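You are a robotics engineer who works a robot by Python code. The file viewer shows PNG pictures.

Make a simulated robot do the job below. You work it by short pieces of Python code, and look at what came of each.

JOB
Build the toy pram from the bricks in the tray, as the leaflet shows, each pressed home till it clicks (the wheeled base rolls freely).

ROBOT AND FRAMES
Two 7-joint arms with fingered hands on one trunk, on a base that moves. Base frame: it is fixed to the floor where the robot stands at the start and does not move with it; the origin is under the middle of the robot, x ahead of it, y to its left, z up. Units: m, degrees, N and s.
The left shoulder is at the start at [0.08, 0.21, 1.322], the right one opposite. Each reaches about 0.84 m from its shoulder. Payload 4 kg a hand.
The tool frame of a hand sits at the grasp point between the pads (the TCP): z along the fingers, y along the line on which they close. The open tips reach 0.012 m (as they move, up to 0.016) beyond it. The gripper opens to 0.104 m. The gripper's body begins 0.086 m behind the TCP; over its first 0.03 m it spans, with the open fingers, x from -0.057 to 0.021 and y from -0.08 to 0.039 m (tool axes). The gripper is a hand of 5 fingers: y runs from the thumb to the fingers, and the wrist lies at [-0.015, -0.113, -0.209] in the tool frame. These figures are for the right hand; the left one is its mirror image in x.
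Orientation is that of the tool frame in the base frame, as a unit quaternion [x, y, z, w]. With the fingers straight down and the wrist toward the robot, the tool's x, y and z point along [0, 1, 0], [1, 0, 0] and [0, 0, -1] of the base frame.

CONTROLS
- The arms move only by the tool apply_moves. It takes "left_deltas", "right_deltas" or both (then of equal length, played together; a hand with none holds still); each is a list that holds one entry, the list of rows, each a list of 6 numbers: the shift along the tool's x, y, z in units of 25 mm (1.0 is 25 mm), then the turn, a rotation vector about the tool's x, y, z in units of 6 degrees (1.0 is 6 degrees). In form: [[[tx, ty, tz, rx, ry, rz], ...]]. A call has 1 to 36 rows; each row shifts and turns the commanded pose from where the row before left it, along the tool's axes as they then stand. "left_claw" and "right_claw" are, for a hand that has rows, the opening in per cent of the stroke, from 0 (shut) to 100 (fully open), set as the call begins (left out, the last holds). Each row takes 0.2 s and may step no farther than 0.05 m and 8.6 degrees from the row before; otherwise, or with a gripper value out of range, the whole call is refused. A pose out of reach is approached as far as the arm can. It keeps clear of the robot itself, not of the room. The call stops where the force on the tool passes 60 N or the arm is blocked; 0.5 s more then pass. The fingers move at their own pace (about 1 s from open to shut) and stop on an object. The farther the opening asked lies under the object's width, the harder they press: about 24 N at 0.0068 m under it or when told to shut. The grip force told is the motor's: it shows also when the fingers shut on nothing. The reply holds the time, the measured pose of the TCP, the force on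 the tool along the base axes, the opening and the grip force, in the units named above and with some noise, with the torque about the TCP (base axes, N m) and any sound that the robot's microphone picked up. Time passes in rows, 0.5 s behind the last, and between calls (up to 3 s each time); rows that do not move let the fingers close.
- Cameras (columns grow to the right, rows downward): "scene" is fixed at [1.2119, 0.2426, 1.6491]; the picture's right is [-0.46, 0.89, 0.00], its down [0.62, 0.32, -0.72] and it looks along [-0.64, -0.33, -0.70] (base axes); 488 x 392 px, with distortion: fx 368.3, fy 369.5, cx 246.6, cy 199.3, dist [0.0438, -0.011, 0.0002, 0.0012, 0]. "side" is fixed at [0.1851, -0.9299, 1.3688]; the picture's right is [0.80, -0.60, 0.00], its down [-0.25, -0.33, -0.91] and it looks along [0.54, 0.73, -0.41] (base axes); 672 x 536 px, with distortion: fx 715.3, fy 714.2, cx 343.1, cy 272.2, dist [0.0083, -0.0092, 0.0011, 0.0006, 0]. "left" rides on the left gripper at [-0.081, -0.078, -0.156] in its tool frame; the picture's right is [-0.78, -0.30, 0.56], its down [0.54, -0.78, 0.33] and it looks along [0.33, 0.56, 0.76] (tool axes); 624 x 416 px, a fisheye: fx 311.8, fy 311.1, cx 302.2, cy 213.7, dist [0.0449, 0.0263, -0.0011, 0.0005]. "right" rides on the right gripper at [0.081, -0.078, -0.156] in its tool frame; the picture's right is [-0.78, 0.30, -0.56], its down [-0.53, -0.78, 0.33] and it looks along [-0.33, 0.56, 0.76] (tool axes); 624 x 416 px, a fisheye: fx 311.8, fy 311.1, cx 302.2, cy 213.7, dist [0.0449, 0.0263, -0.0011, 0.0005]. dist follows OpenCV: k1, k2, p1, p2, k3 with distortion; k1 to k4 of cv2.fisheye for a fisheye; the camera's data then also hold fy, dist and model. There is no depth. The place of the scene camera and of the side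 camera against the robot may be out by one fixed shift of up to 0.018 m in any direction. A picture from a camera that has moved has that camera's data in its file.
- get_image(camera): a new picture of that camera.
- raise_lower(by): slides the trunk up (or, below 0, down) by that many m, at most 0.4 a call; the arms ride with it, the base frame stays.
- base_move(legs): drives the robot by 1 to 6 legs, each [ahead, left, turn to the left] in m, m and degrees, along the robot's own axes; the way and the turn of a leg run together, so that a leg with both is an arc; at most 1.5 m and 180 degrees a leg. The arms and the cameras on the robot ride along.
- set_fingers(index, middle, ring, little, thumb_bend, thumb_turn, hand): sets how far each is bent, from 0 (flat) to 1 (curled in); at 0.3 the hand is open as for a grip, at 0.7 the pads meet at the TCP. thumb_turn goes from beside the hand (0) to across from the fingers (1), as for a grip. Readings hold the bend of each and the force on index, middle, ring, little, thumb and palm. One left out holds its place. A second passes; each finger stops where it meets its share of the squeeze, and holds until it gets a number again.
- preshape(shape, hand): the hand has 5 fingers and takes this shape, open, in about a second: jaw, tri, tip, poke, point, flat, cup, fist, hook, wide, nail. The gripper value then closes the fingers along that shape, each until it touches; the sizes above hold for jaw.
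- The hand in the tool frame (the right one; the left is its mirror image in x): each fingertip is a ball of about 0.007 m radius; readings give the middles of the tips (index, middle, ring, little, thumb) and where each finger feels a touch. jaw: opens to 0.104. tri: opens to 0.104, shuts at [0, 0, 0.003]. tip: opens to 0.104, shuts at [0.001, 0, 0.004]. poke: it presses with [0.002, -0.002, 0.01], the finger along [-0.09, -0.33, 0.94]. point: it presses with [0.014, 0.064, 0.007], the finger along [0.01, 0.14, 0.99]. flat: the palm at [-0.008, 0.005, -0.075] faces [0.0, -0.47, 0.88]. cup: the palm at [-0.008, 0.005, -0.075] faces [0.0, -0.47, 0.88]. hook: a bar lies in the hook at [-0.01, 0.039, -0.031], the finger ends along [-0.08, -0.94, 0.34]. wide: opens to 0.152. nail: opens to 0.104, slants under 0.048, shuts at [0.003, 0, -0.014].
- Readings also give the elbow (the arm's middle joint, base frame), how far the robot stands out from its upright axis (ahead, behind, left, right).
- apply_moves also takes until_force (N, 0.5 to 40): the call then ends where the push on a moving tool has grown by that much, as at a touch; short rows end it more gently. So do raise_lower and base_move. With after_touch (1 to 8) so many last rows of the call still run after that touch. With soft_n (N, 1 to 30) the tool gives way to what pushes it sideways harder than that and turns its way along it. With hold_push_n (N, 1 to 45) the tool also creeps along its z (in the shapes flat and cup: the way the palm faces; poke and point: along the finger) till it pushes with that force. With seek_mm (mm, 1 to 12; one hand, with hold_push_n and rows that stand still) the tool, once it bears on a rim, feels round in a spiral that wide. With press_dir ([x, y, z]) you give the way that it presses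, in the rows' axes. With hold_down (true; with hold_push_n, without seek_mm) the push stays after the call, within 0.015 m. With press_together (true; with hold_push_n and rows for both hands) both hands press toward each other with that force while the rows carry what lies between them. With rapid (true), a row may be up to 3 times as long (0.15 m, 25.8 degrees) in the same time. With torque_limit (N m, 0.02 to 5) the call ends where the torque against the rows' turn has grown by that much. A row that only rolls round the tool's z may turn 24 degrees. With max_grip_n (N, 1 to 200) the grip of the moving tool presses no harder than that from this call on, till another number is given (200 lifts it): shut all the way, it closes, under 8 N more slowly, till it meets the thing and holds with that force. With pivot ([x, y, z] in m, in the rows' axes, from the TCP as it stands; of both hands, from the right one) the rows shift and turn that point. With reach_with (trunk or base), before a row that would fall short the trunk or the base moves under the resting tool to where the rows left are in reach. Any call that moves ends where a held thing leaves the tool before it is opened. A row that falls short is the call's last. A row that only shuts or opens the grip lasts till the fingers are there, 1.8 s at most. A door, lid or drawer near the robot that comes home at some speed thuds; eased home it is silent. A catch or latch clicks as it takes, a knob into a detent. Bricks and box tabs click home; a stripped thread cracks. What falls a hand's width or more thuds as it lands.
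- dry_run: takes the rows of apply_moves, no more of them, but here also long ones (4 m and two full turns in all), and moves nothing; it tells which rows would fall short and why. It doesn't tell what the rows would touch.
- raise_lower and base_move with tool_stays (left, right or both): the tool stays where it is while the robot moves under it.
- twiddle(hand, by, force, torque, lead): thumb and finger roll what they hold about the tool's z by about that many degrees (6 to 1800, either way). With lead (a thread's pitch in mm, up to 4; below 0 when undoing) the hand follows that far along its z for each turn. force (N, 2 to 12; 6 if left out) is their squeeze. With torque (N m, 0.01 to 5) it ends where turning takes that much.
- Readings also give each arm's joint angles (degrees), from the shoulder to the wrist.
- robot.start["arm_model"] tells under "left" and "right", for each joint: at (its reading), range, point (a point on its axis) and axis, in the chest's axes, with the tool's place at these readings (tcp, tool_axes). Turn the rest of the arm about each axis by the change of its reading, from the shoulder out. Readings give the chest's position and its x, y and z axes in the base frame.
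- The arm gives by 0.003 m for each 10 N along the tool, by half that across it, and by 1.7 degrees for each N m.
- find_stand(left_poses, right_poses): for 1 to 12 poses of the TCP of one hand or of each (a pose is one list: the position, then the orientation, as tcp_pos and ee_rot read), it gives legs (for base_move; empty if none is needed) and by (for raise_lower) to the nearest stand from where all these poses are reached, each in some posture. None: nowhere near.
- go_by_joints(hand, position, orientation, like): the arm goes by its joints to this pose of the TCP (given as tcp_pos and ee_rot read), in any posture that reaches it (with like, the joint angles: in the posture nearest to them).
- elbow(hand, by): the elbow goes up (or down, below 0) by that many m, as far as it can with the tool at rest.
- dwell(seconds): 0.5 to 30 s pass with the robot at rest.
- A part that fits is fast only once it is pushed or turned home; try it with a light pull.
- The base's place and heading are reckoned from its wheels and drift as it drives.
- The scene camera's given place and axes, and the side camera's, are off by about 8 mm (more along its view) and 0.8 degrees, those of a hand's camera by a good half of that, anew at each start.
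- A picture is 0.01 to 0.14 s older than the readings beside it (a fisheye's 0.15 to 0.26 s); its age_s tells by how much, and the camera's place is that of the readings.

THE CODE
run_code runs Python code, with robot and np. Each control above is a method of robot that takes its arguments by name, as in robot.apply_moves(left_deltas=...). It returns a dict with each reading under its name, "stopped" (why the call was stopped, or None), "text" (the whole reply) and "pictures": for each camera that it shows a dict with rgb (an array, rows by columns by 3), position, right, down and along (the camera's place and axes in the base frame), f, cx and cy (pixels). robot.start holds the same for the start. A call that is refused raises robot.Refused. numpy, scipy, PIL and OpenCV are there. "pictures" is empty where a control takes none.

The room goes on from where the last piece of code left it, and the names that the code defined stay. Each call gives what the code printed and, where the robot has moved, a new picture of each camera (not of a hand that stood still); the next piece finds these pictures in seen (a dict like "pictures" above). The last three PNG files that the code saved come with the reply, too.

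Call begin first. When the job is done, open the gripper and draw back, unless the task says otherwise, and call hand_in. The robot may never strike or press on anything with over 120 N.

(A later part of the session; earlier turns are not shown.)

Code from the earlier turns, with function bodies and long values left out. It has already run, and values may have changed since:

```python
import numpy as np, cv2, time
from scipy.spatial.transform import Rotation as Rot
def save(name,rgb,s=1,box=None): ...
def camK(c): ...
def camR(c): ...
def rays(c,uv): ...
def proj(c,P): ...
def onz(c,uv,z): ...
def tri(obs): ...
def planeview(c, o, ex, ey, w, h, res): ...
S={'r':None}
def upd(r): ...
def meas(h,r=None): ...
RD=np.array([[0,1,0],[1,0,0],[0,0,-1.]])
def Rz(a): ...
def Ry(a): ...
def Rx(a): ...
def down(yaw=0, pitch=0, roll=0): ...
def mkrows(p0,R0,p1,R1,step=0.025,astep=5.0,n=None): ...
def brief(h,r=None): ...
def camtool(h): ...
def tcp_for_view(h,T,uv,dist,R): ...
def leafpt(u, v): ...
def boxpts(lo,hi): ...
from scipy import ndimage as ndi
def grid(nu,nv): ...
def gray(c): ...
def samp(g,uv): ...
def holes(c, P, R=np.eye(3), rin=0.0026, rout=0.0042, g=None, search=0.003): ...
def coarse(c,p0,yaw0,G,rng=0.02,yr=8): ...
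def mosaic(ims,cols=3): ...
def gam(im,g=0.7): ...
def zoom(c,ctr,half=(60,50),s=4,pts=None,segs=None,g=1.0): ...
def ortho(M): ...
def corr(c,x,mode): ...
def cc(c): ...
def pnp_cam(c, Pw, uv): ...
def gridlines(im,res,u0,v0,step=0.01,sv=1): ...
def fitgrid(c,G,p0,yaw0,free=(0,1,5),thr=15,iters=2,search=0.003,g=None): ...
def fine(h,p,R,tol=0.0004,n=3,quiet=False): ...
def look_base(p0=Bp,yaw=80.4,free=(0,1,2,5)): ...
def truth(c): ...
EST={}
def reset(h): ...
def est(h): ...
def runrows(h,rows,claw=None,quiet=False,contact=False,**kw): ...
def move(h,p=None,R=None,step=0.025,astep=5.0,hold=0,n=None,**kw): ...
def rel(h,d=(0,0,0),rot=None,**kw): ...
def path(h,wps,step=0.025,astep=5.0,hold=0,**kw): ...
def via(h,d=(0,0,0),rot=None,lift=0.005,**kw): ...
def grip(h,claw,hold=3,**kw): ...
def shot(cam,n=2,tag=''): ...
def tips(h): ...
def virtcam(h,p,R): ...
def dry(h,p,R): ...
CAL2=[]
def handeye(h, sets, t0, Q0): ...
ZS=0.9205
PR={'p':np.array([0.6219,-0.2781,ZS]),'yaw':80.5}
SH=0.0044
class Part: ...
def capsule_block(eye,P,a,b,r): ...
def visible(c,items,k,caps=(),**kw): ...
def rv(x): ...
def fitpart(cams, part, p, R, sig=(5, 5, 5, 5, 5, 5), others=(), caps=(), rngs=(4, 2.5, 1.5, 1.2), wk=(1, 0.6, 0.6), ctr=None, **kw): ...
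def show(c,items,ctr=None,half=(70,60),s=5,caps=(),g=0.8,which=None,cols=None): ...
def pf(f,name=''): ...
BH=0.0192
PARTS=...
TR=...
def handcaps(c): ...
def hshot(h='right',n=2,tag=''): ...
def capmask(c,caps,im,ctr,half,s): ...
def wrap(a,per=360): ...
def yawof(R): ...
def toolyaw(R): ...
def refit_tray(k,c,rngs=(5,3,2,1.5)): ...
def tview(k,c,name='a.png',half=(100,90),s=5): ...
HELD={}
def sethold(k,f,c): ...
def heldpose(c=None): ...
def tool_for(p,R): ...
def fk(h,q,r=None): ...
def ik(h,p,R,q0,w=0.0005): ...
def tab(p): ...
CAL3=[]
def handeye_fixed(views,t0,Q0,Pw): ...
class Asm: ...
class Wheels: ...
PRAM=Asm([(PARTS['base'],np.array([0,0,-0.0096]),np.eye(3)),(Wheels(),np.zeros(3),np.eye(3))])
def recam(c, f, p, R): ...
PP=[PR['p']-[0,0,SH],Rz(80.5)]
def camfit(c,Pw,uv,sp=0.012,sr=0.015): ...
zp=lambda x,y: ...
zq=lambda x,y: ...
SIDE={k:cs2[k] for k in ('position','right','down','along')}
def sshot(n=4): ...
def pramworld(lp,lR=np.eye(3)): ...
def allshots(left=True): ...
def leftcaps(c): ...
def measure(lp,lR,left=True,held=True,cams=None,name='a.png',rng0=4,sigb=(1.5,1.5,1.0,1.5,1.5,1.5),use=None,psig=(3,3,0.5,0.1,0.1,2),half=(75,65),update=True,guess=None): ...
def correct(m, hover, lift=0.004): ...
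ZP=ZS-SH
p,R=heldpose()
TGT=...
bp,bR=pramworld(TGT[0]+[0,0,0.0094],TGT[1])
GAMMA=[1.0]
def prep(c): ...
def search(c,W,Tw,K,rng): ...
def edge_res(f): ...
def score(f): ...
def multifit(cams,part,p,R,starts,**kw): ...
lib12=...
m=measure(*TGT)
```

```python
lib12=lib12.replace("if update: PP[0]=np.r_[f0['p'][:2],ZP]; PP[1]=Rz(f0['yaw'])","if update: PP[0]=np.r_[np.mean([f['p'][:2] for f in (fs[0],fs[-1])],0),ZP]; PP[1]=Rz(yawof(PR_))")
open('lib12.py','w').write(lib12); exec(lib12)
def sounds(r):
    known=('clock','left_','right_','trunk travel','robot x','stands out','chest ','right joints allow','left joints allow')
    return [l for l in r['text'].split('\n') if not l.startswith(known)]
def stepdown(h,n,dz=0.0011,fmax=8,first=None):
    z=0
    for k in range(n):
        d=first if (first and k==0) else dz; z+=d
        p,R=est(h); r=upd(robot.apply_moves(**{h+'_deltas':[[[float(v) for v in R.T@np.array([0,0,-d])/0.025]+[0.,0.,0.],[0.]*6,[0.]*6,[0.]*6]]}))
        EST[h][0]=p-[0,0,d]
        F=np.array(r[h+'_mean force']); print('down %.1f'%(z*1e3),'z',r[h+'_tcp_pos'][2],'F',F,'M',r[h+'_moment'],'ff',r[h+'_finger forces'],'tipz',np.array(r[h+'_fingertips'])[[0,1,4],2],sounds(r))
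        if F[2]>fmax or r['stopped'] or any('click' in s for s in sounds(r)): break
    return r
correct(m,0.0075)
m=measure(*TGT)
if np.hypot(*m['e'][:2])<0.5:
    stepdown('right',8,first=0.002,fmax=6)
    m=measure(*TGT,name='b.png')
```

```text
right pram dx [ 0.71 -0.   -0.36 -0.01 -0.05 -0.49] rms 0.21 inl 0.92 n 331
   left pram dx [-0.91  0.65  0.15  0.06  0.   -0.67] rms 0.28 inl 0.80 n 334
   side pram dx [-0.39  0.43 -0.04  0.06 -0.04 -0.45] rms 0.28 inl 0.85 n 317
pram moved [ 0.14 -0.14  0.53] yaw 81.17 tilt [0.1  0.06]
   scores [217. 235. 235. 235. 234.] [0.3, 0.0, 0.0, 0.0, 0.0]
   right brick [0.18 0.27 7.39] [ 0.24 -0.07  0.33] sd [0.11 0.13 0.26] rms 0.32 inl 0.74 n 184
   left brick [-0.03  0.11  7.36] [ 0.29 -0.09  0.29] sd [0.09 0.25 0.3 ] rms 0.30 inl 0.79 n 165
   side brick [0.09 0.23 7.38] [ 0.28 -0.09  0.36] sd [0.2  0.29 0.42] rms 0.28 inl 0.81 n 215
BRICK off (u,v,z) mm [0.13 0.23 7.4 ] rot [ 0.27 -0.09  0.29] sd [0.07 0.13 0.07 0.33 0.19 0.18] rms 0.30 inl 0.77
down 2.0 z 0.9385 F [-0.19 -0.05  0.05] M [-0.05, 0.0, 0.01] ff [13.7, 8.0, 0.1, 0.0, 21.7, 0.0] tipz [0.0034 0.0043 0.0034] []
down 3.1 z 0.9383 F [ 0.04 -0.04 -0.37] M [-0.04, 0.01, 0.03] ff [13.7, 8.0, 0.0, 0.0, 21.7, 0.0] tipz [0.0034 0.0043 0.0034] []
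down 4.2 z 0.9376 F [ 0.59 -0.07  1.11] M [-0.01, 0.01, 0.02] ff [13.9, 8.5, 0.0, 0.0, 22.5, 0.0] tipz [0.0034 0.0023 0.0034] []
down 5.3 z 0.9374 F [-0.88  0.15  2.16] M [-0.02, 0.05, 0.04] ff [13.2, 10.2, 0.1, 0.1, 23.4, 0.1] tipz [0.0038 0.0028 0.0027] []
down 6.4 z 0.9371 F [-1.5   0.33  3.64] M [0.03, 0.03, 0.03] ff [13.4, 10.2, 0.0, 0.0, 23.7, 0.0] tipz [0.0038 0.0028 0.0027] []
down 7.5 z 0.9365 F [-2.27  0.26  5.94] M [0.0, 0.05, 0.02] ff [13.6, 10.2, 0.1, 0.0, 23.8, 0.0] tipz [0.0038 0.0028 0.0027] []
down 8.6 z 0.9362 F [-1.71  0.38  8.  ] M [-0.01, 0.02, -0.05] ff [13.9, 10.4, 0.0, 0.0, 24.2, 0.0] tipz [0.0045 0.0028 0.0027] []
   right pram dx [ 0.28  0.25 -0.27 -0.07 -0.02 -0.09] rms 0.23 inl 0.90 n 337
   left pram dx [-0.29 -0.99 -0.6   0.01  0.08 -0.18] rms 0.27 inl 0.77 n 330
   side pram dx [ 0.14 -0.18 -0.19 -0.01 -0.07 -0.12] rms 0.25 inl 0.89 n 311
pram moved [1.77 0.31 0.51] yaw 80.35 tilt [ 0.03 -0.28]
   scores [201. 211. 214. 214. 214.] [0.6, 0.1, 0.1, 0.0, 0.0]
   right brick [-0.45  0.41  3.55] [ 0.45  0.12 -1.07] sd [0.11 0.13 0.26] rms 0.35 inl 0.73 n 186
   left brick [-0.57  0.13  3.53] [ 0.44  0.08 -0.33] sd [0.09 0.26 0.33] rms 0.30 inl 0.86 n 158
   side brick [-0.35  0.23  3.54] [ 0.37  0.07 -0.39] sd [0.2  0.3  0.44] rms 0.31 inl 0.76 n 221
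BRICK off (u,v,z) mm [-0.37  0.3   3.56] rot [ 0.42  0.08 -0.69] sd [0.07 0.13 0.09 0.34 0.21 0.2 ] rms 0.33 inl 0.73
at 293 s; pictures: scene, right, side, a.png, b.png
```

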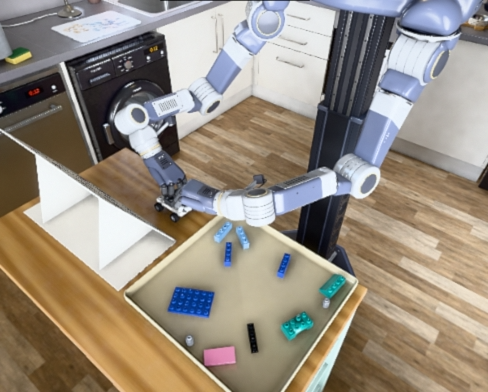

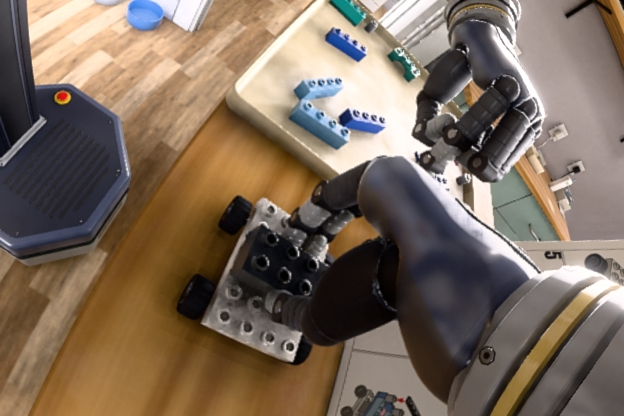

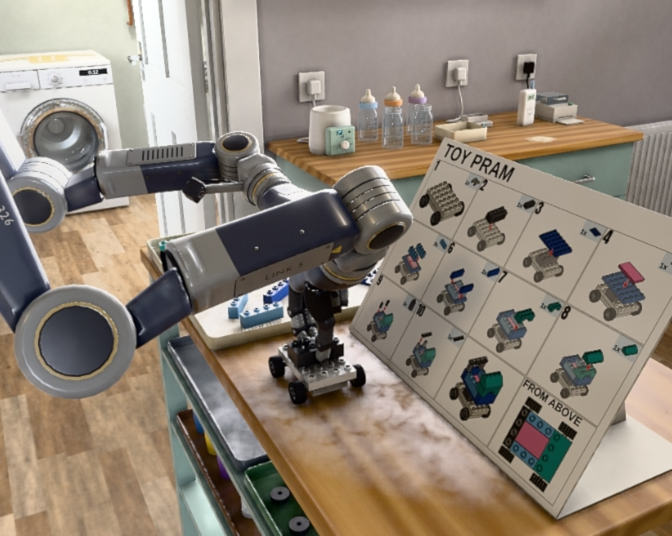

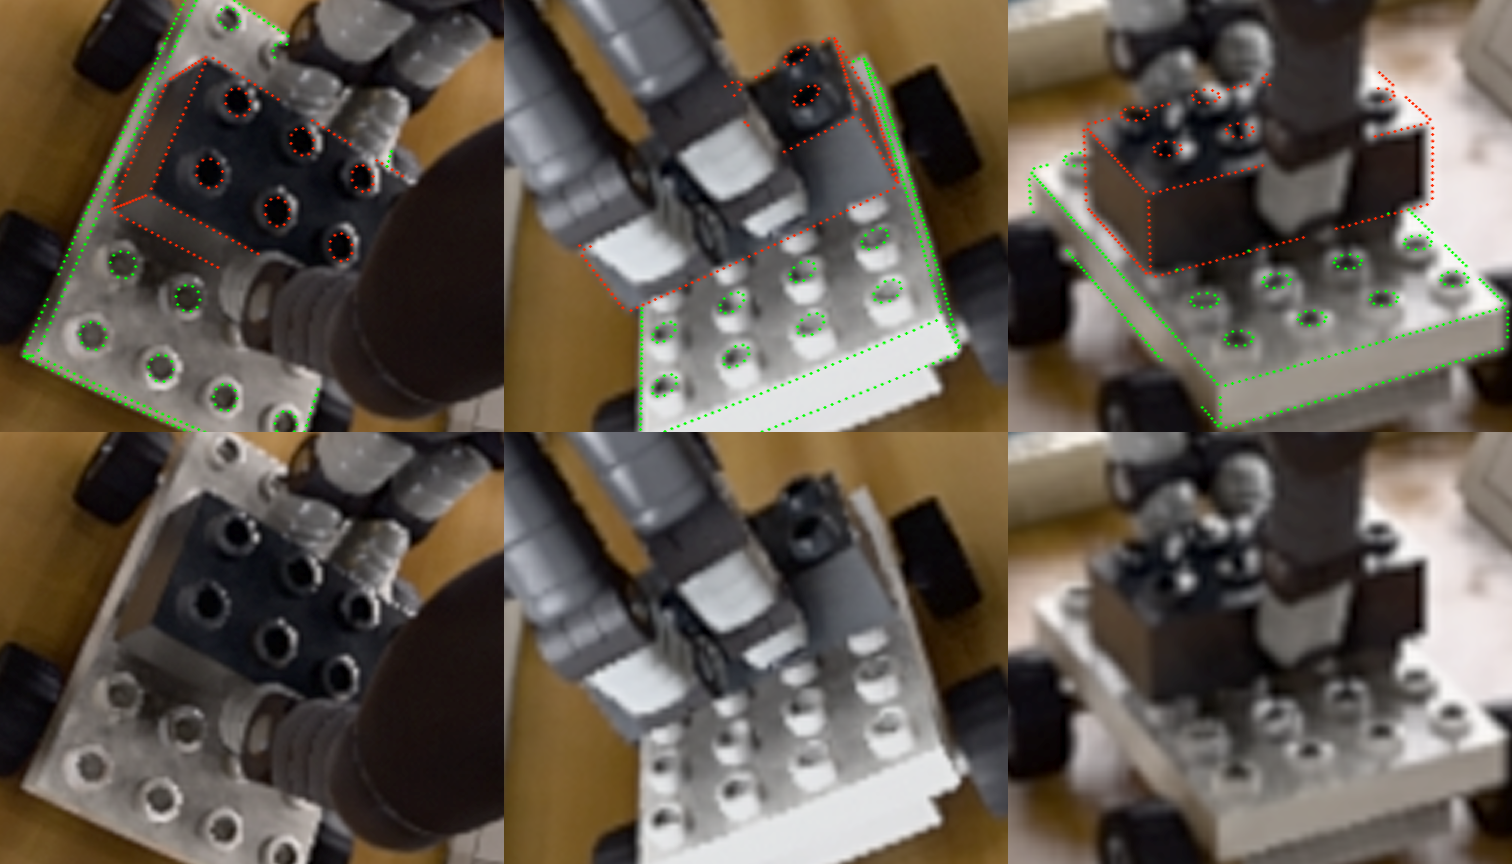

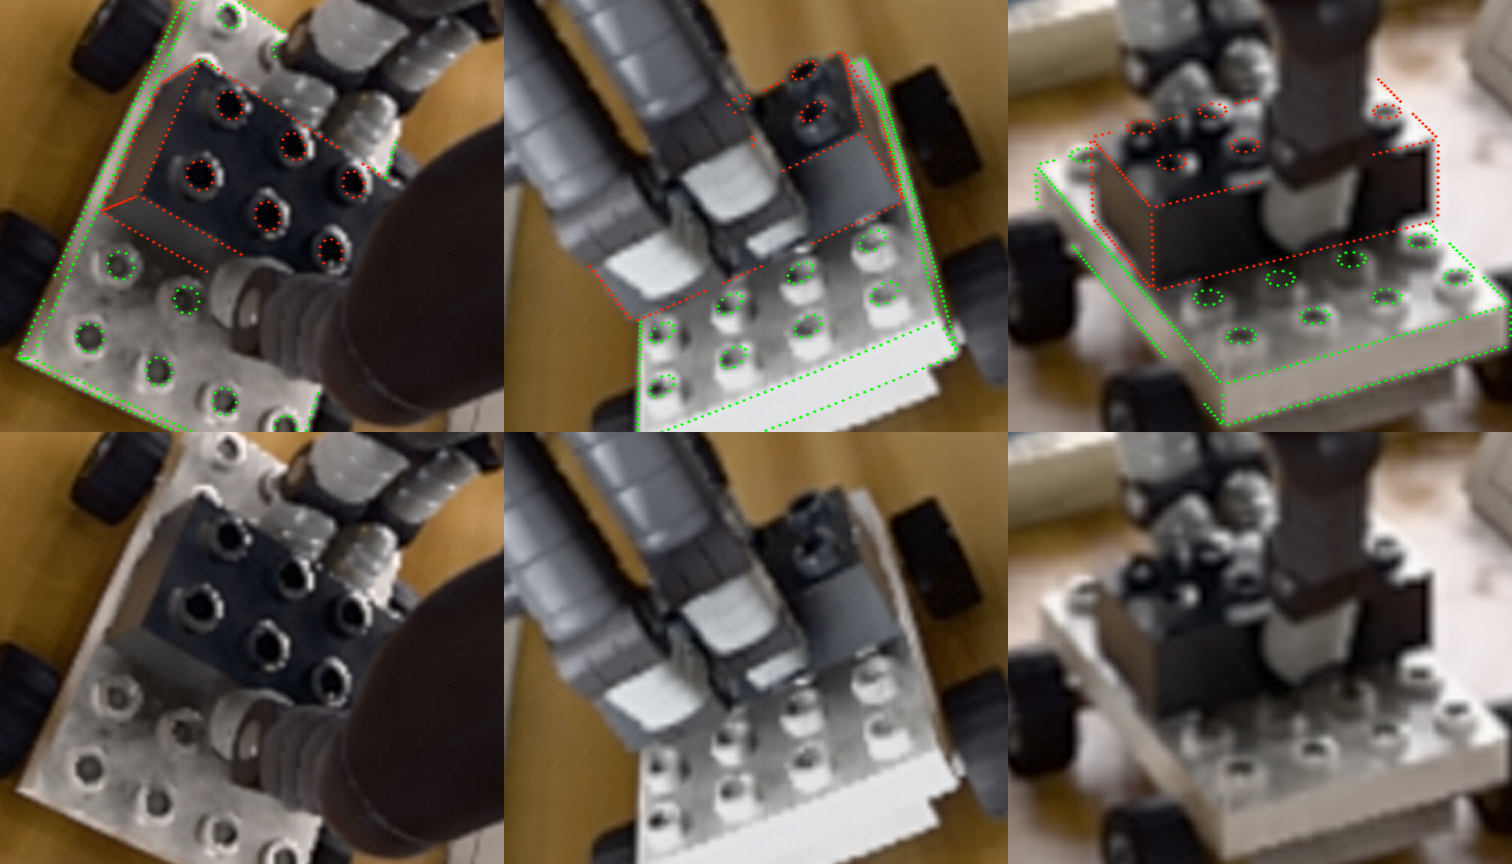

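```python
r=stepdown('right',12,dz=0.0013,fmax=26)
m=measure(*TGT)
```

```text
down 1.3 z 0.9355 F [-1.79  0.36 10.62] M [0.0, -0.01, -0.02] ff [14.1, 10.6, 0.0, 0.1, 24.3, 0.1] tipz [0.0045 0.0028 0.0027] []
down 2.6 z 0.9373 F [-1.56  0.2  12.58] M [-0.04, 0.05, -0.13] ff [14.9, 10.1, 0.0, 0.0, 25.0, 0.1] tipz [0.0042 0.0028 0.0027] []
down 3.9 z 0.9371 F [-1.07  0.1  14.48] M [0.01, -0.01, -0.1] ff [14.7, 10.2, 0.0, 0.0, 25.0, 0.0] tipz [0.004  0.0028 0.0027] []
down 5.2 z 0.9369 F [-1.4   0.5  16.12] M [0.0, 0.04, -0.09] ff [15.0, 10.3, 0.0, 0.0, 25.2, 0.0] tipz [0.004  0.0028 0.0027] []
down 6.5 z 0.9343 F [-1.25  0.03 18.03] M [0.02, 0.01, -0.03] ff [14.2, 11.3, 0.1, 0.0, 25.5, 0.0] tipz [0.0034 0.0028 0.0027] []
down 7.8 z 0.9339 F [-2.7   0.21 20.37] M [0.01, 0.05, -0.05] ff [14.3, 11.4, 0.0, 0.0, 25.7, 0.0] tipz [0.0034 0.0028 0.0027] []
down 9.1 z 0.933 F [-2.31  0.04 19.94] M [-0.05, 0.03, -0.05] ff [14.6, 11.5, 0.0, 0.0, 27.4, 0.0] tipz [0.0034 0.0028 0.0027] []
down 10.4 z 0.9337 F [-2.9   0.83 22.48] M [-0.03, 0.05, 0.0] ff [15.4, 11.5, 0.0, 0.1, 28.6, 0.1] tipz [0.0034 0.0028 0.0027] []
down 11.7 z 0.9336 F [-3.02  0.39 24.38] M [-0.04, 0.11, -0.03] ff [16.3, 11.6, 0.1, 0.0, 29.6, 0.0] tipz [0.0034 0.0028 0.0027] []
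down 13.0 z 0.9336 F [-3.42  0.66 26.7 ] M [-0.08, 0.1, 0.01] ff [17.5, 11.5, 0.0, 0.0, 30.5, 0.1] tipz [0.0034 0.0028 0.0027] []
   right pram dx [-0.37 -0.14  0.66  0.   -0.    0.08] rms 0.21 inl 0.93 n 336
   left pram dx [ 0.59 -0.54 -1.12  0.03  0.08 -0.05] rms 0.28 inl 0.78 n 306
   side pram dx [ 0.07  0.23  0.05 -0.   -0.04 -0.13] rms 0.26 inl 0.86 n 311
pram moved [-1.42  0.16  0.62] yaw 80.18 tilt [-0.03  0.07]
   scores [197. 199. 200. 201. 202.] [0.2, 0.2, 0.1, 0.0, 0.0]
   right brick [-0.36  0.04  0.87] [-1.21  0.73 -0.52] sd [0.1  0.14 0.27] rms 0.31 inl 0.75 n 185
   left brick [-0.65 -0.15  0.88] [-1.09  0.71 -0.07] sd [0.09 0.29 0.34] rms 0.30 inl 0.81 n 146
   side brick [-0.34 -0.08  0.87] [-1.22  0.68 -0.16] sd [0.2  0.31 0.49] rms 0.29 inl 0.79 n 190
BRICK off (u,v,z) mm [-0.32 -0.03  0.89] rot [-1.17  0.71 -0.25] sd [0.07 0.14 0.11 0.38 0.23 0.21] rms 0.31 inl 0.75
at 303 s; pictures: scene, right, side, a.png
```

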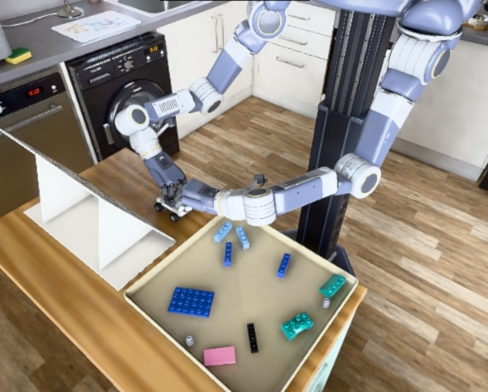

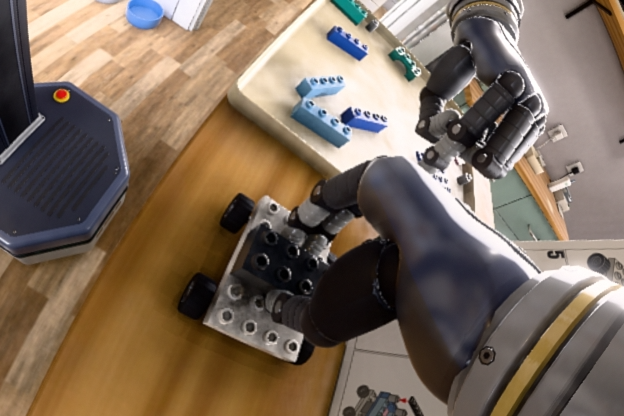

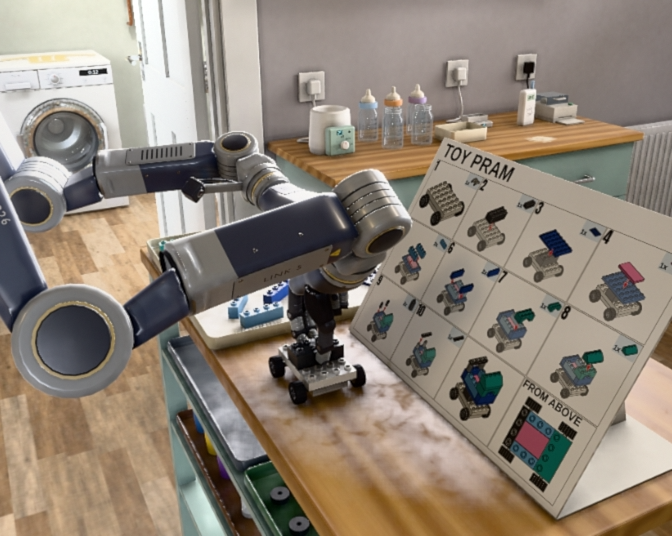

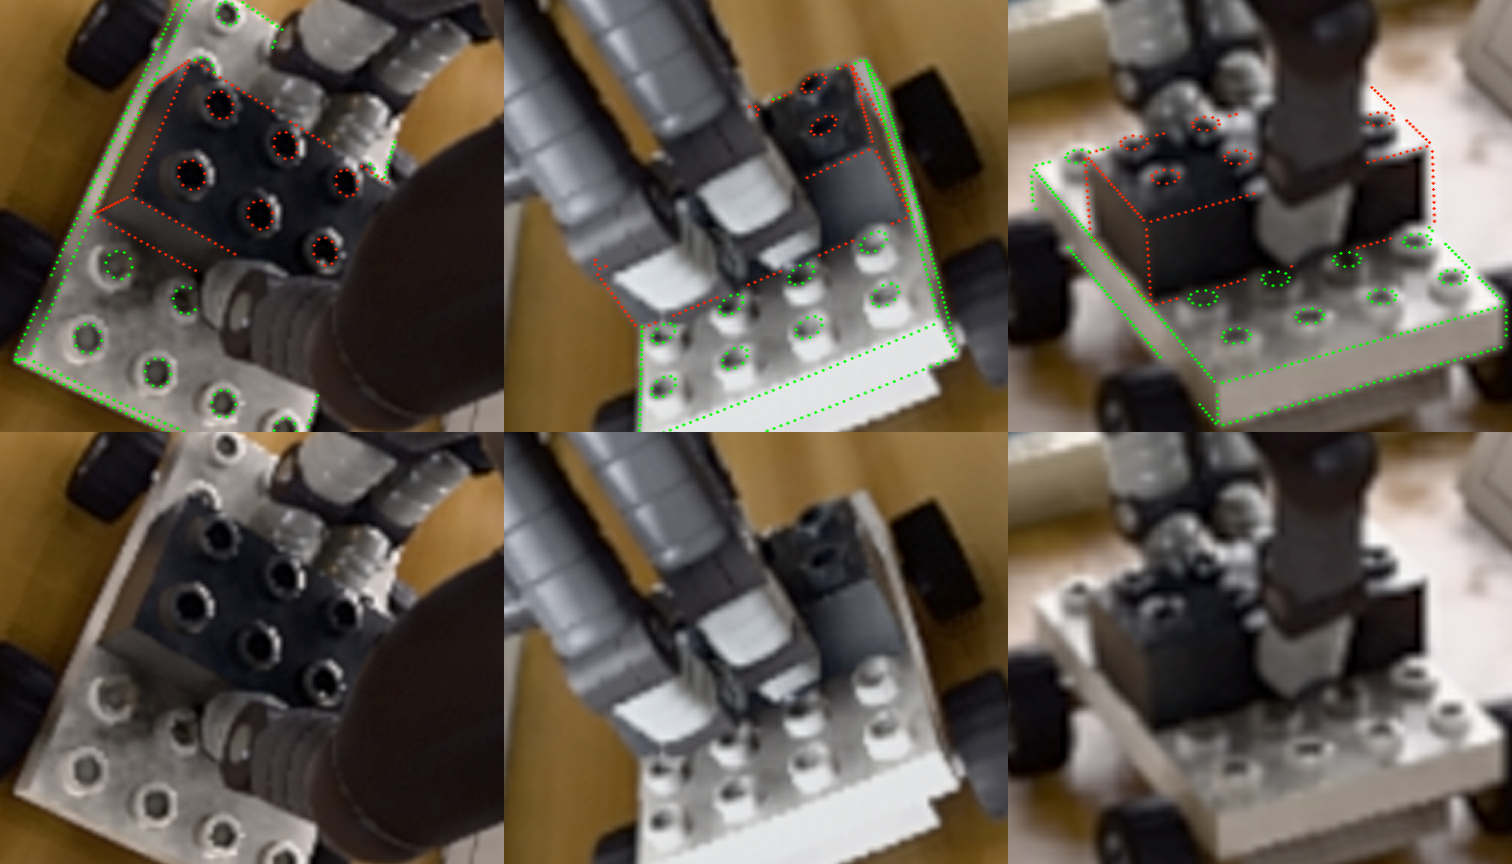

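```python
def unload(h,fend=2.5,stiff=2200):
    for k in range(8):
        r=upd(robot.dwell(seconds=0.5)); F=r[h+'_mean force'][2]
        if sounds(r): print(sounds(r))
        if F<fend: break
        d=max((F-1.0)/stiff*0.85,0.0011); p,R=meas(h); n=max(1,int(np.ceil(d/0.002)))
        r=upd(robot.apply_moves(**{h+'_deltas':[[[float(v) for v in R.T@np.array([0,0,d/n])/0.025]+[0.,0.,0.]]*n]}))
        print('  unload F',F,'up %.1f'%(d*1e3),sounds(r))
    print('  F',F); reset(h)
print(S['r']['text'])
unload('right')
grip('right',42)
rel('right',(0,0,0.03),step=0.008)
def seated(key,lp,lR,name='a.png',left=True,z0=0.001):
    HELD.update(k=key,part=PARTS[TR[key][0]])
    bp,bR=pramworld(np.array(lp)+[0,0,z0],lR)
    return measure(lp,lR,left=left,name=name,guess=(bp,bR))
m=seated('grey',*TGT)
```

```text
clock: 303.2
left_tcp_pos: [0.6849, -0.1932, 0.989]
left_ee_rot: [0.954, 0.016, 0.005, 0.3]
left_ft_force: [-0.5, -0.7, -0.3]
left_mean force: [0.03, 0.0, 0.01]
left_moment: [0.01, 0.02, 0.0]
left_width: 0.0002
left_grasp_force: 0.0
left_shape: poke
left_bend: [0.71, 0.93, 0.95, 0.96, 1.0, 1.0]
left_finger forces: [0.0, 0.1, 0.0, 0.1, 0.1, 0.1]
left_fingertips: [[-0.0032, -0.0001, 0.0033], [0.0082, -0.0041, -0.0473], [0.024, -0.0072, -0.0552], [0.037, -0.0084, -0.0608], [-0.0062, -0.0022, -0.0408]]
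left_joint angles: [-9.3, 31.5, -11.8, 62.8, 73.3, -61.5, -75.2]
left_elbow: [0.4372, 0.1718, 1.0563]
right_tcp_pos: [0.621, -0.2776, 0.9336]
right_ee_rot: [0.092, 0.996, 0.0, 0.007]
right_ft_force: [-2.8, 0.9, 26.3]
right_mean force: [-3.08, 0.75, 26.68]
right_moment: [-0.06, 0.09, -0.02]
right_width: 0.0244
right_grasp_force: 23.7
right_shape: tri
right_bend: [0.61, 0.61, 1.0, 1.0, 0.59, 1.0]
right_finger forces: [17.3, 11.5, 0.1, 0.1, 30.7, 0.0]
right_fingertips: [[0.0088, 0.0194, 0.0034], [-0.0082, 0.019, 0.0028], [-0.0248, -0.0041, -0.0662], [-0.0375, -0.0061, -0.0714], [0.0005, -0.0205, 0.0027]]
right_touch: [[0.0086, 0.0161, 0.0051], [-0.0082, 0.0151, 0.0027], -, -, [0.001, -0.0181, 0.0037]]
right_joint angles: [45.3, 39.6, -50.0, 71.2, 66.7, -94.3, -83.6]
right_elbow: [0.3204, -0.359, 1.085]
trunk travel left (down, up): [-0.697, 0.143]
robot x, y, heading: [0.1857, 0.0183, -9.8]
stands out: [0.582, 0.27, 0.285, 0.413]
chest position: [0.1862, 0.0183, 1.3221]
chest axes: [[0.9854, -0.1704, 0.0005], [0.1704, 0.9854, -0.0003], [-0.0004, 0.0004, 1.0]]
  unload F 26.31 up 9.8 []
  unload F 7.69 up 2.6 []
  unload F 4.13 up 1.2 []
  F 2.31
r p=[ 0.6239 -0.2768  0.9334] yaw=79.3 z=[ 0.006 -0.003 -1.   ] F=[-0.1, -0.5, 0.6] M=[0.03, 0.0, 0.01] w=0.0434 g=0.1 ff=[0.1, 0.1, 0.0, 0.0, 0.0, 0.0] | right joints allow a turn about the tool's z of: [170.0, -110.0]
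r p=[ 0.6208 -0.2776  0.9643] yaw=79.3 z=[ 0.006 -0.003 -1.   ] F=[1.0, -0.4, -0.1] M=[0.02, 0.0, 0.0] w=0.0434 g=0.0 ff=[0.1, 0.0, 0.0, 0.0, 0.1, 0.0] | right joints allow a turn about the tool's z of: [160.0, -110.0]
   right pram dx [-0.63 -0.71  1.91  0.01 -0.08 -0.09] rms 0.43 inl 0.64 n 404
   left pram dx [ 0.16 -0.92 -1.46 -0.01  0.05  0.26] rms 0.25 inl 0.79 n 334
   side pram dx [-0.12  1.11  0.34  0.   -0.02  0.  ] rms 0.27 inl 0.86 n 342
pram moved [1.58 0.61 2.13] yaw 79.95 tilt [0.08 0.31]
   scores [113. 107. 100. 110. 161.] [3.5, 3.2, 2.7, 2.0, 0.0]
   right brick [0.93 0.19 0.22] [-0.54 -0.76  0.74] sd [0.1  0.14 0.3 ] rms 0.39 inl 0.59 n 256
   left brick [ 1.4 -0.2  0.2] [-0.53 -0.8   0.55] sd [0.09 0.33 0.39] rms 0.32 inl 0.71 n 197
   side brick [ 1.38 -0.35  0.19] [-0.6  -0.74  1.03] sd [0.2  0.28 0.47] rms 0.30 inl 0.83 n 212
BRICK off (u,v,z) mm [ 1.02 -0.14  0.2 ] rot [-0.54 -0.75  0.54] sd [0.08 0.16 0.1  0.37 0.23 0.24] rms 0.35 inl 0.75
at 312 s; pictures: scene, right, side, a.png
```

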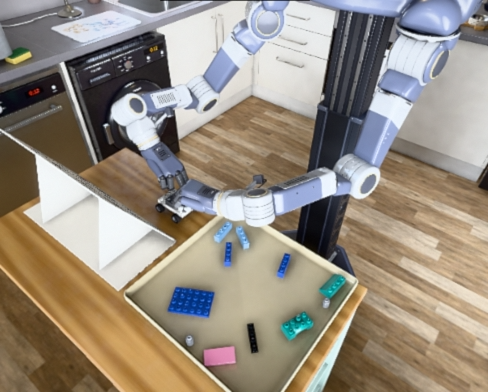

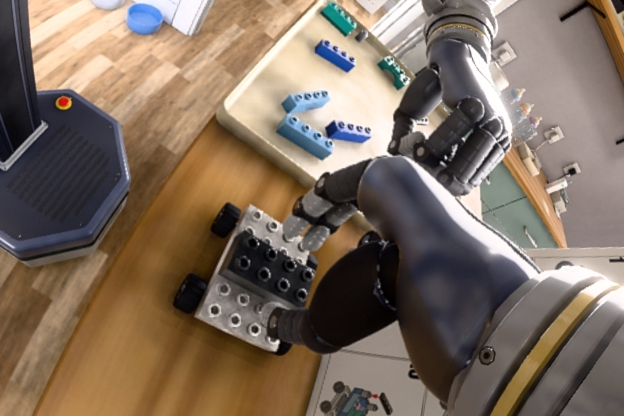

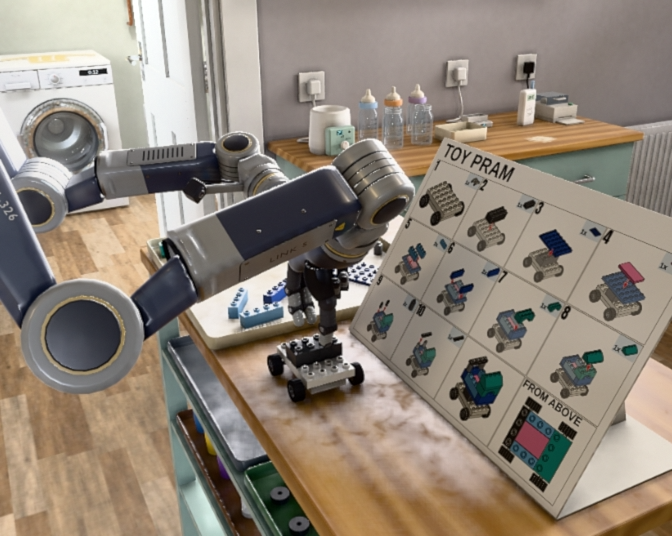

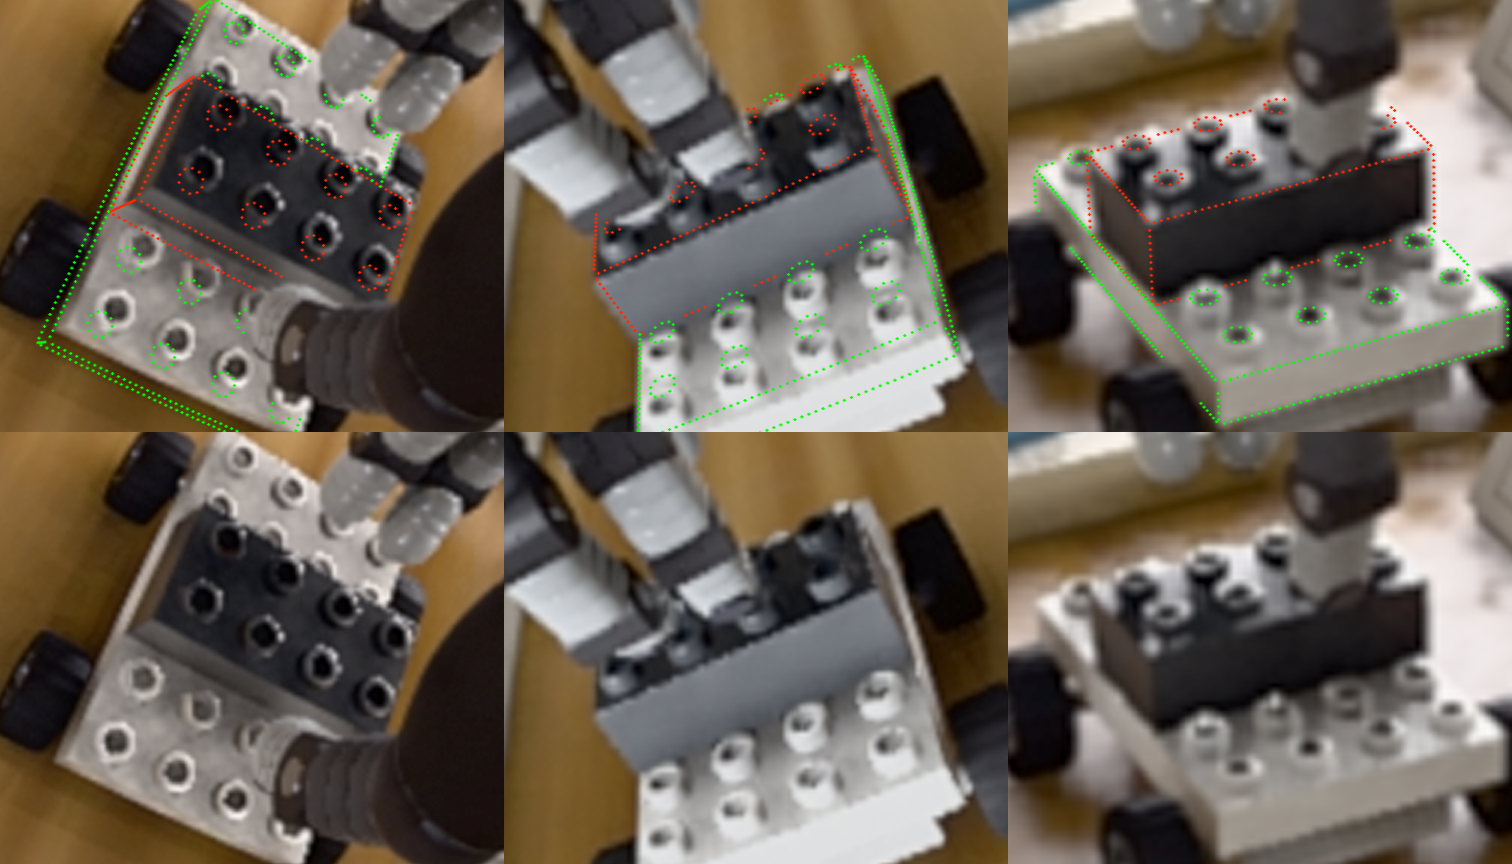

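```python
lib12=lib12.replace("f0=fitpart(cams,PRAM,PP[0],PP[1],sig=psig,others=oth,rngs=(rng0,3,2))",
"""us=np.arange(-urange,urange+0.1,3.0) if urange else [0]
    cand=[fitpart(cams,PRAM,PP[0]+PP[1][:,0]*d*1e-3,PP[1],sig=psig,others=oth if not onpram else [(part,bp+PP[1][:,0]*d*1e-3,bR)],rngs=(rng0,3,2)) for d in us]
    f0=cand[int(np.argmax([score(f) for f in cand]))]
    if onpram:
        D=f0['R']@PP[1].T; bp,bR=f0['p']+D@(bp-PP[0]),D@bR; oth=[(part,bp,bR)]""").replace("update=True,guess=None):","update=True,guess=None,urange=3,onpram=False):").replace("if update: HELD['t']","if update and not onpram: HELD['t']")
open('lib12.py','w').write(lib12); exec(lib12)
def seated(key,lp,lR,name='a.png',left=True,z0=0.001,cams=None,urange=9,**kw):
    HELD.update(k=key,part=PARTS[TR[key][0]])
    bp,bR=pramworld(np.array(lp)+[0,0,z0],lR)
    return measure(lp,lR,left=left,name=name,guess=(bp,bR),onpram=True,urange=urange,cams=cams,**kw)
t0=time.time(); m=seated('grey',*TGT,cams=m['raw']); print(time.time()-t0)
```

```text
right pram dx [ 1.66 -0.16  0.26 -0.05  0.02  0.12] rms 0.20 inl 0.92 n 331
   left pram dx [-0.19 -0.38 -0.38  0.04  0.03 -0.  ] rms 0.25 inl 0.85 n 334
   side pram dx [ 0.57 -0.04 -0.23 -0.03 -0.03 -0.05] rms 0.24 inl 0.90 n 310
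pram moved [ 4.4  -0.9   0.57] yaw 80.34 tilt [ 0.03 -0.16]
   scores [320. 324. 325. 326. 248.] [0.2, 0.0, 0.0, 0.0, 0.8]
   right brick [0.14 0.05 1.02] [-1.1  -0.13  0.04] sd [0.09 0.09 0.18] rms 0.29 inl 0.81 n 260
   left brick [-0.32  0.02  1.01] [-1.03 -0.2  -0.06] sd [0.08 0.25 0.3 ] rms 0.27 inl 0.86 n 216
   side brick [-0.09  0.04  1.06] [-1.1  -0.23  0.32] sd [0.2  0.28 0.45] rms 0.28 inl 0.85 n 214
BRICK off (u,v,z) mm [0.07 0.06 1.09] rot [-1.08 -0.23  0.07] sd [0.06 0.1  0.07 0.25 0.17 0.15] rms 0.30 inl 0.84
10.8793203830719
at 312 s; pictures: a.png
```

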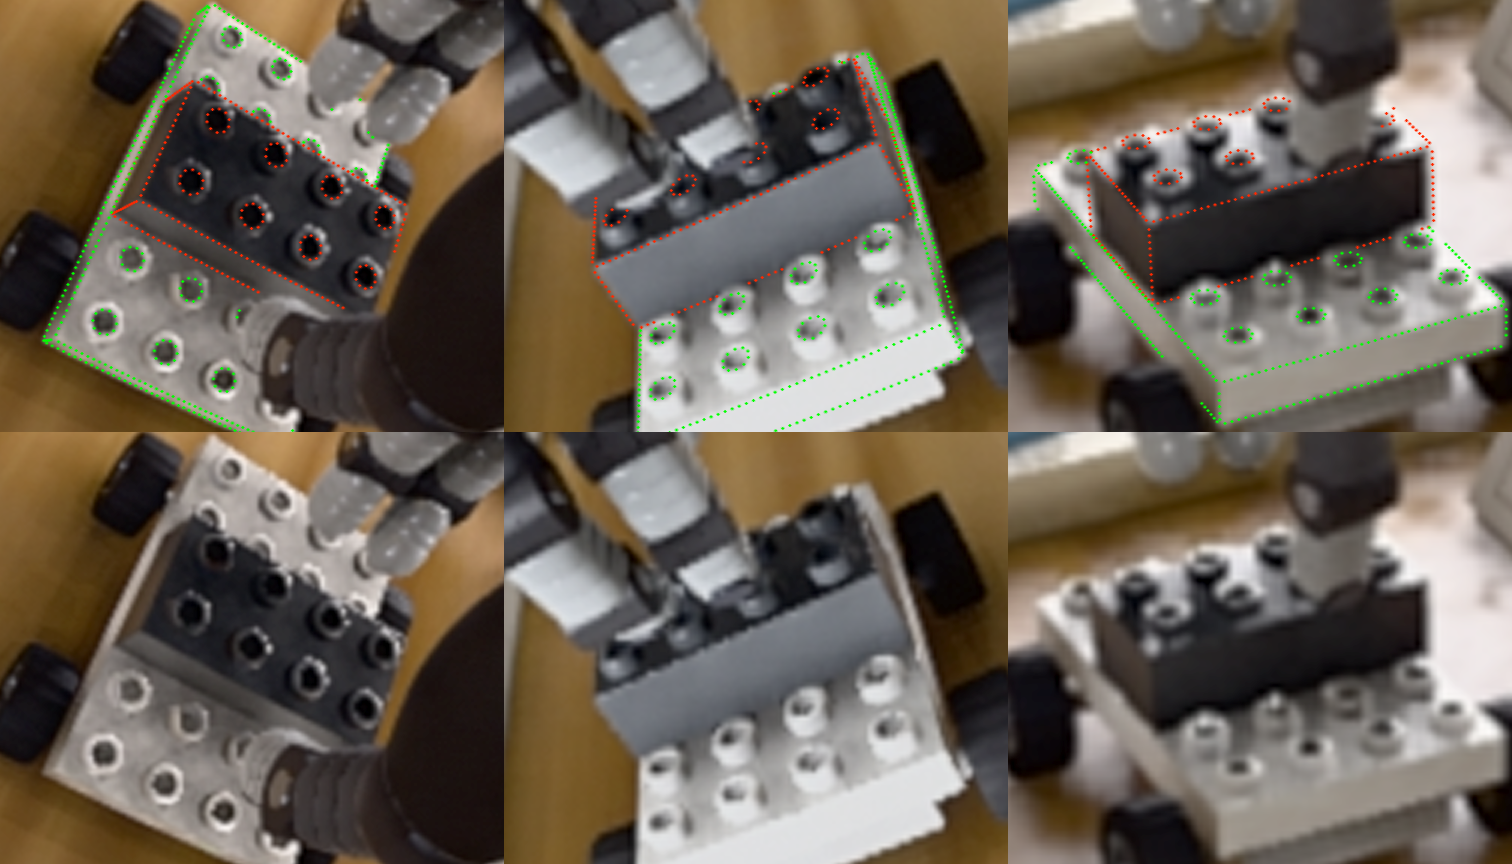

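```python
lib13 = r'''
def pokeR(h,yaw):
    f=np.array([-0.09 if h=='right' else 0.09,-0.33,0.94]); f/=np.linalg.norm(f)
    ax=np.cross(f,[0,0,1.]); A=Rot.from_rotvec(ax/np.linalg.norm(ax)*np.arccos(f[2])).as_matrix()
    return Rz(yaw)@RD@A
RT=0.0063
def poke_to(h,P,R,gap,**kw):
    # index tip's lowest point gap over the point P
    t=np.array(S['r'][h+'_fingertips'][0]); return move(h,np.array(P)+[0,0,RT+gap]-R@t,R,**kw)
'''
open('lib13.py','w').write(lib13); exec(lib13)
rel('right',(0,0,0.012),quiet=True)
upd(robot.preshape(shape='poke',hand='right')); print(S['r']['right_fingertips'])
Rp=pokeR('right',80.4); P=pramworld([0,0,BH+0.001])[0]
poke_to('right',P,Rp,0.02,step=0.01); poke_to('right',P,Rp,0.007,step=0.004,hold=1)
c=hshot(); c['caps']=[]; tipw=c['tp']+c['tR']@c['tips'][0]
cl=shot('left'); cs=sshot()
save('a.png',mosaic([zoom(x,proj(x,P)[0],hf,s,pts=proj(x,[tipw,P]),g=0.8) for x,hf,s in ((c,(84,72),3),(cl,(63,54),4),(cs,(42,36),6))]))
```

```text
[[0.0024, 0.0048, 0.0057], [-0.0085, -0.0037, -0.0448], [-0.0245, -0.0071, -0.0511], [-0.0396, -0.0087, -0.0559], [0.0115, 0.0006, -0.039]]
r p=[ 0.6255 -0.2808  0.9656] yaw=79.5 z=[-0.026  0.342 -0.939] F=[0.8, 0.2, -0.5] M=[0.02, 0.03, 0.01] w=0.0 g=0.1 ff=[0.0, 0.0, 0.0, 0.1, 0.1, 0.1] | right joints allow a turn about the tool's z of: [170.0, -90.0]
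r p=[ 0.6246 -0.2749  0.9513] yaw=79.3 z=[-0.028  0.339 -0.94 ] F=[1.0, 0.1, -0.2] M=[-0.04, -0.01, -0.03] w=0.0 g=0.1 ff=[0.0, 0.1, 0.0, 0.0, 0.1, 0.0] | right joints allow a turn about the tool's z of: [170.0, -80.0]
at 318 s; pictures: scene, right, side, a.png
```

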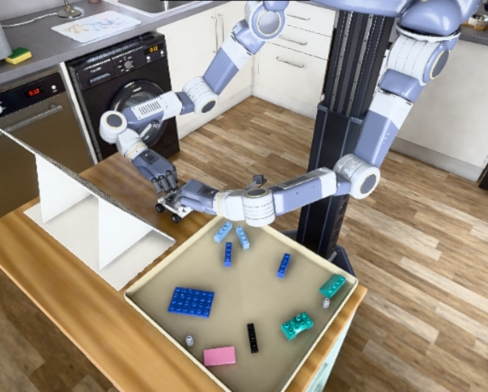

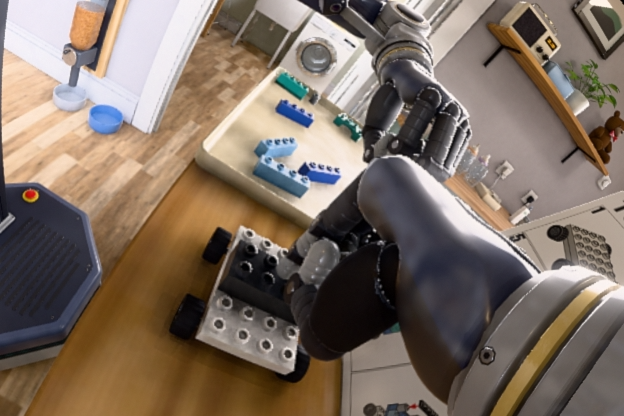

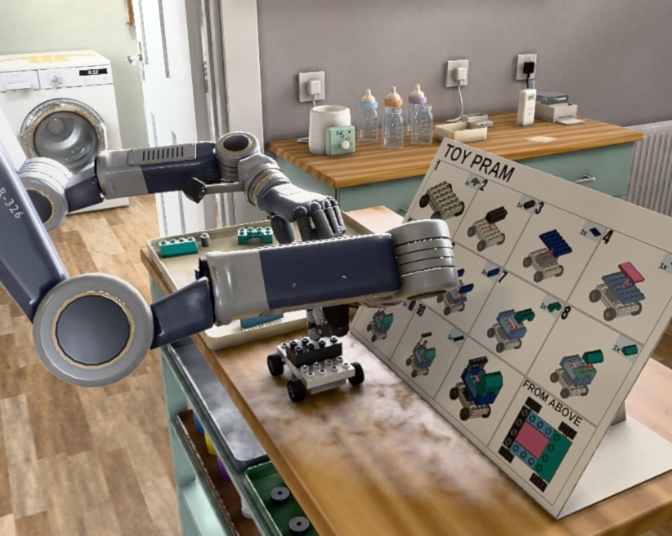

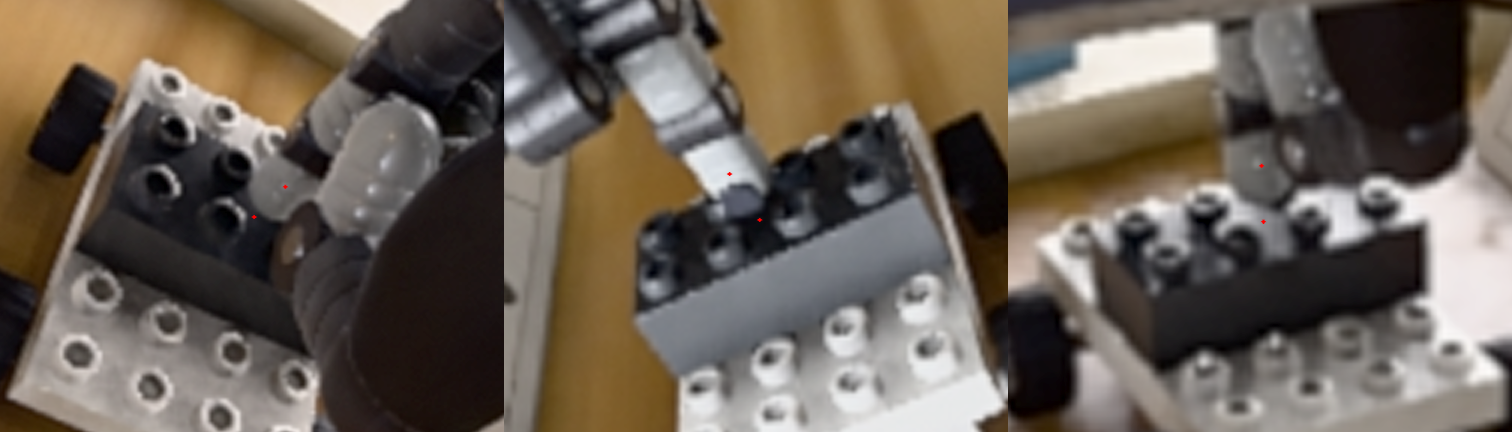

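```python
def stepdown(h,n,dz=0.0011,fmax=8,first=None,stop_click=True):
    z=0
    for k in range(n):
        d=first if (first and k==0) else dz; z+=d
        p,R=est(h); m_=max(1,int(np.ceil(d/0.0021)))
        r=upd(robot.apply_moves(**{h+'_deltas':[[[float(v) for v in R.T@np.array([0,0,-d/m_])/0.025]+[0.,0.,0.]]*m_+[[0.]*6]*2]}))
        EST[h][0]=p-[0,0,d]
        F=np.array(r[h+'_mean force']); T=np.array(r[h+'_fingertips'])*1e3
        print('down %.1f'%(z*1e3),'p',r[h+'_tcp_pos'],'F',F,'ff',[r[h+'_finger forces'][i] for i in (0,1,4)],'tip',T[0].round(1),sounds(r))
        if F[2]>fmax or r['stopped'] or (stop_click and any('click' in s for s in sounds(r))): break
    return r
r=stepdown('right',22,dz=0.0016,fmax=35,first=0.005)
cl=shot('left'); cs=sshot(); c=hshot()
save('a.png',mosaic([zoom(x,proj(x,P)[0],hf,s,g=0.8) for x,hf,s in ((c,(84,72),3),(cl,(63,54),4),(cs,(42,36),6))]))
```

```text
down 5.0 p [0.624, -0.2747, 0.9463] F [-0.44  0.28  0.08] ff [0.7, 0.0, 0.1] tip [1.8 1.4 3.2] []
down 6.6 p [0.6248, -0.2741, 0.9463] F [-0.79 -0.03  2.37] ff [3.0, 0.1, 0.1] tip [1.8 1.4 3.2] []
down 8.2 p [0.6248, -0.2741, 0.9462] F [-1.26  0.35  6.31] ff [7.2, 0.0, 0.0] tip [1.8 1.4 3.2] []
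down 9.8 p [0.625, -0.2742, 0.9464] F [-1.94  0.23  8.94] ff [10.4, 0.1, 0.0] tip [1.5 0.7 3.1] []
down 11.4 p [0.6262, -0.2751, 0.9458] F [ 0.41  0.06 12.42] ff [12.8, 0.0, 0.0] tip [ 4.  -8.1 -0.3] []
down 13.0 p [0.625, -0.2746, 0.9459] F [-0.14  0.22 14.84] ff [15.5, 0.0, 0.1] tip [ 4.2 -7.4 -1.1] []
down 14.6 p [0.6244, -0.274, 0.9461] F [-1.11  0.42 17.27] ff [17.8, 0.1, 0.0] tip [ 2.9 -1.7  2.3] []
down 16.2 p [0.6237, -0.2735, 0.944] F [-1.68  0.66 18.49] ff [19.9, 0.0, 0.0] tip [ 2.3 -1.9  3.1] ['heard: click']
at 328 s; pictures: scene, right, side, a.png
```

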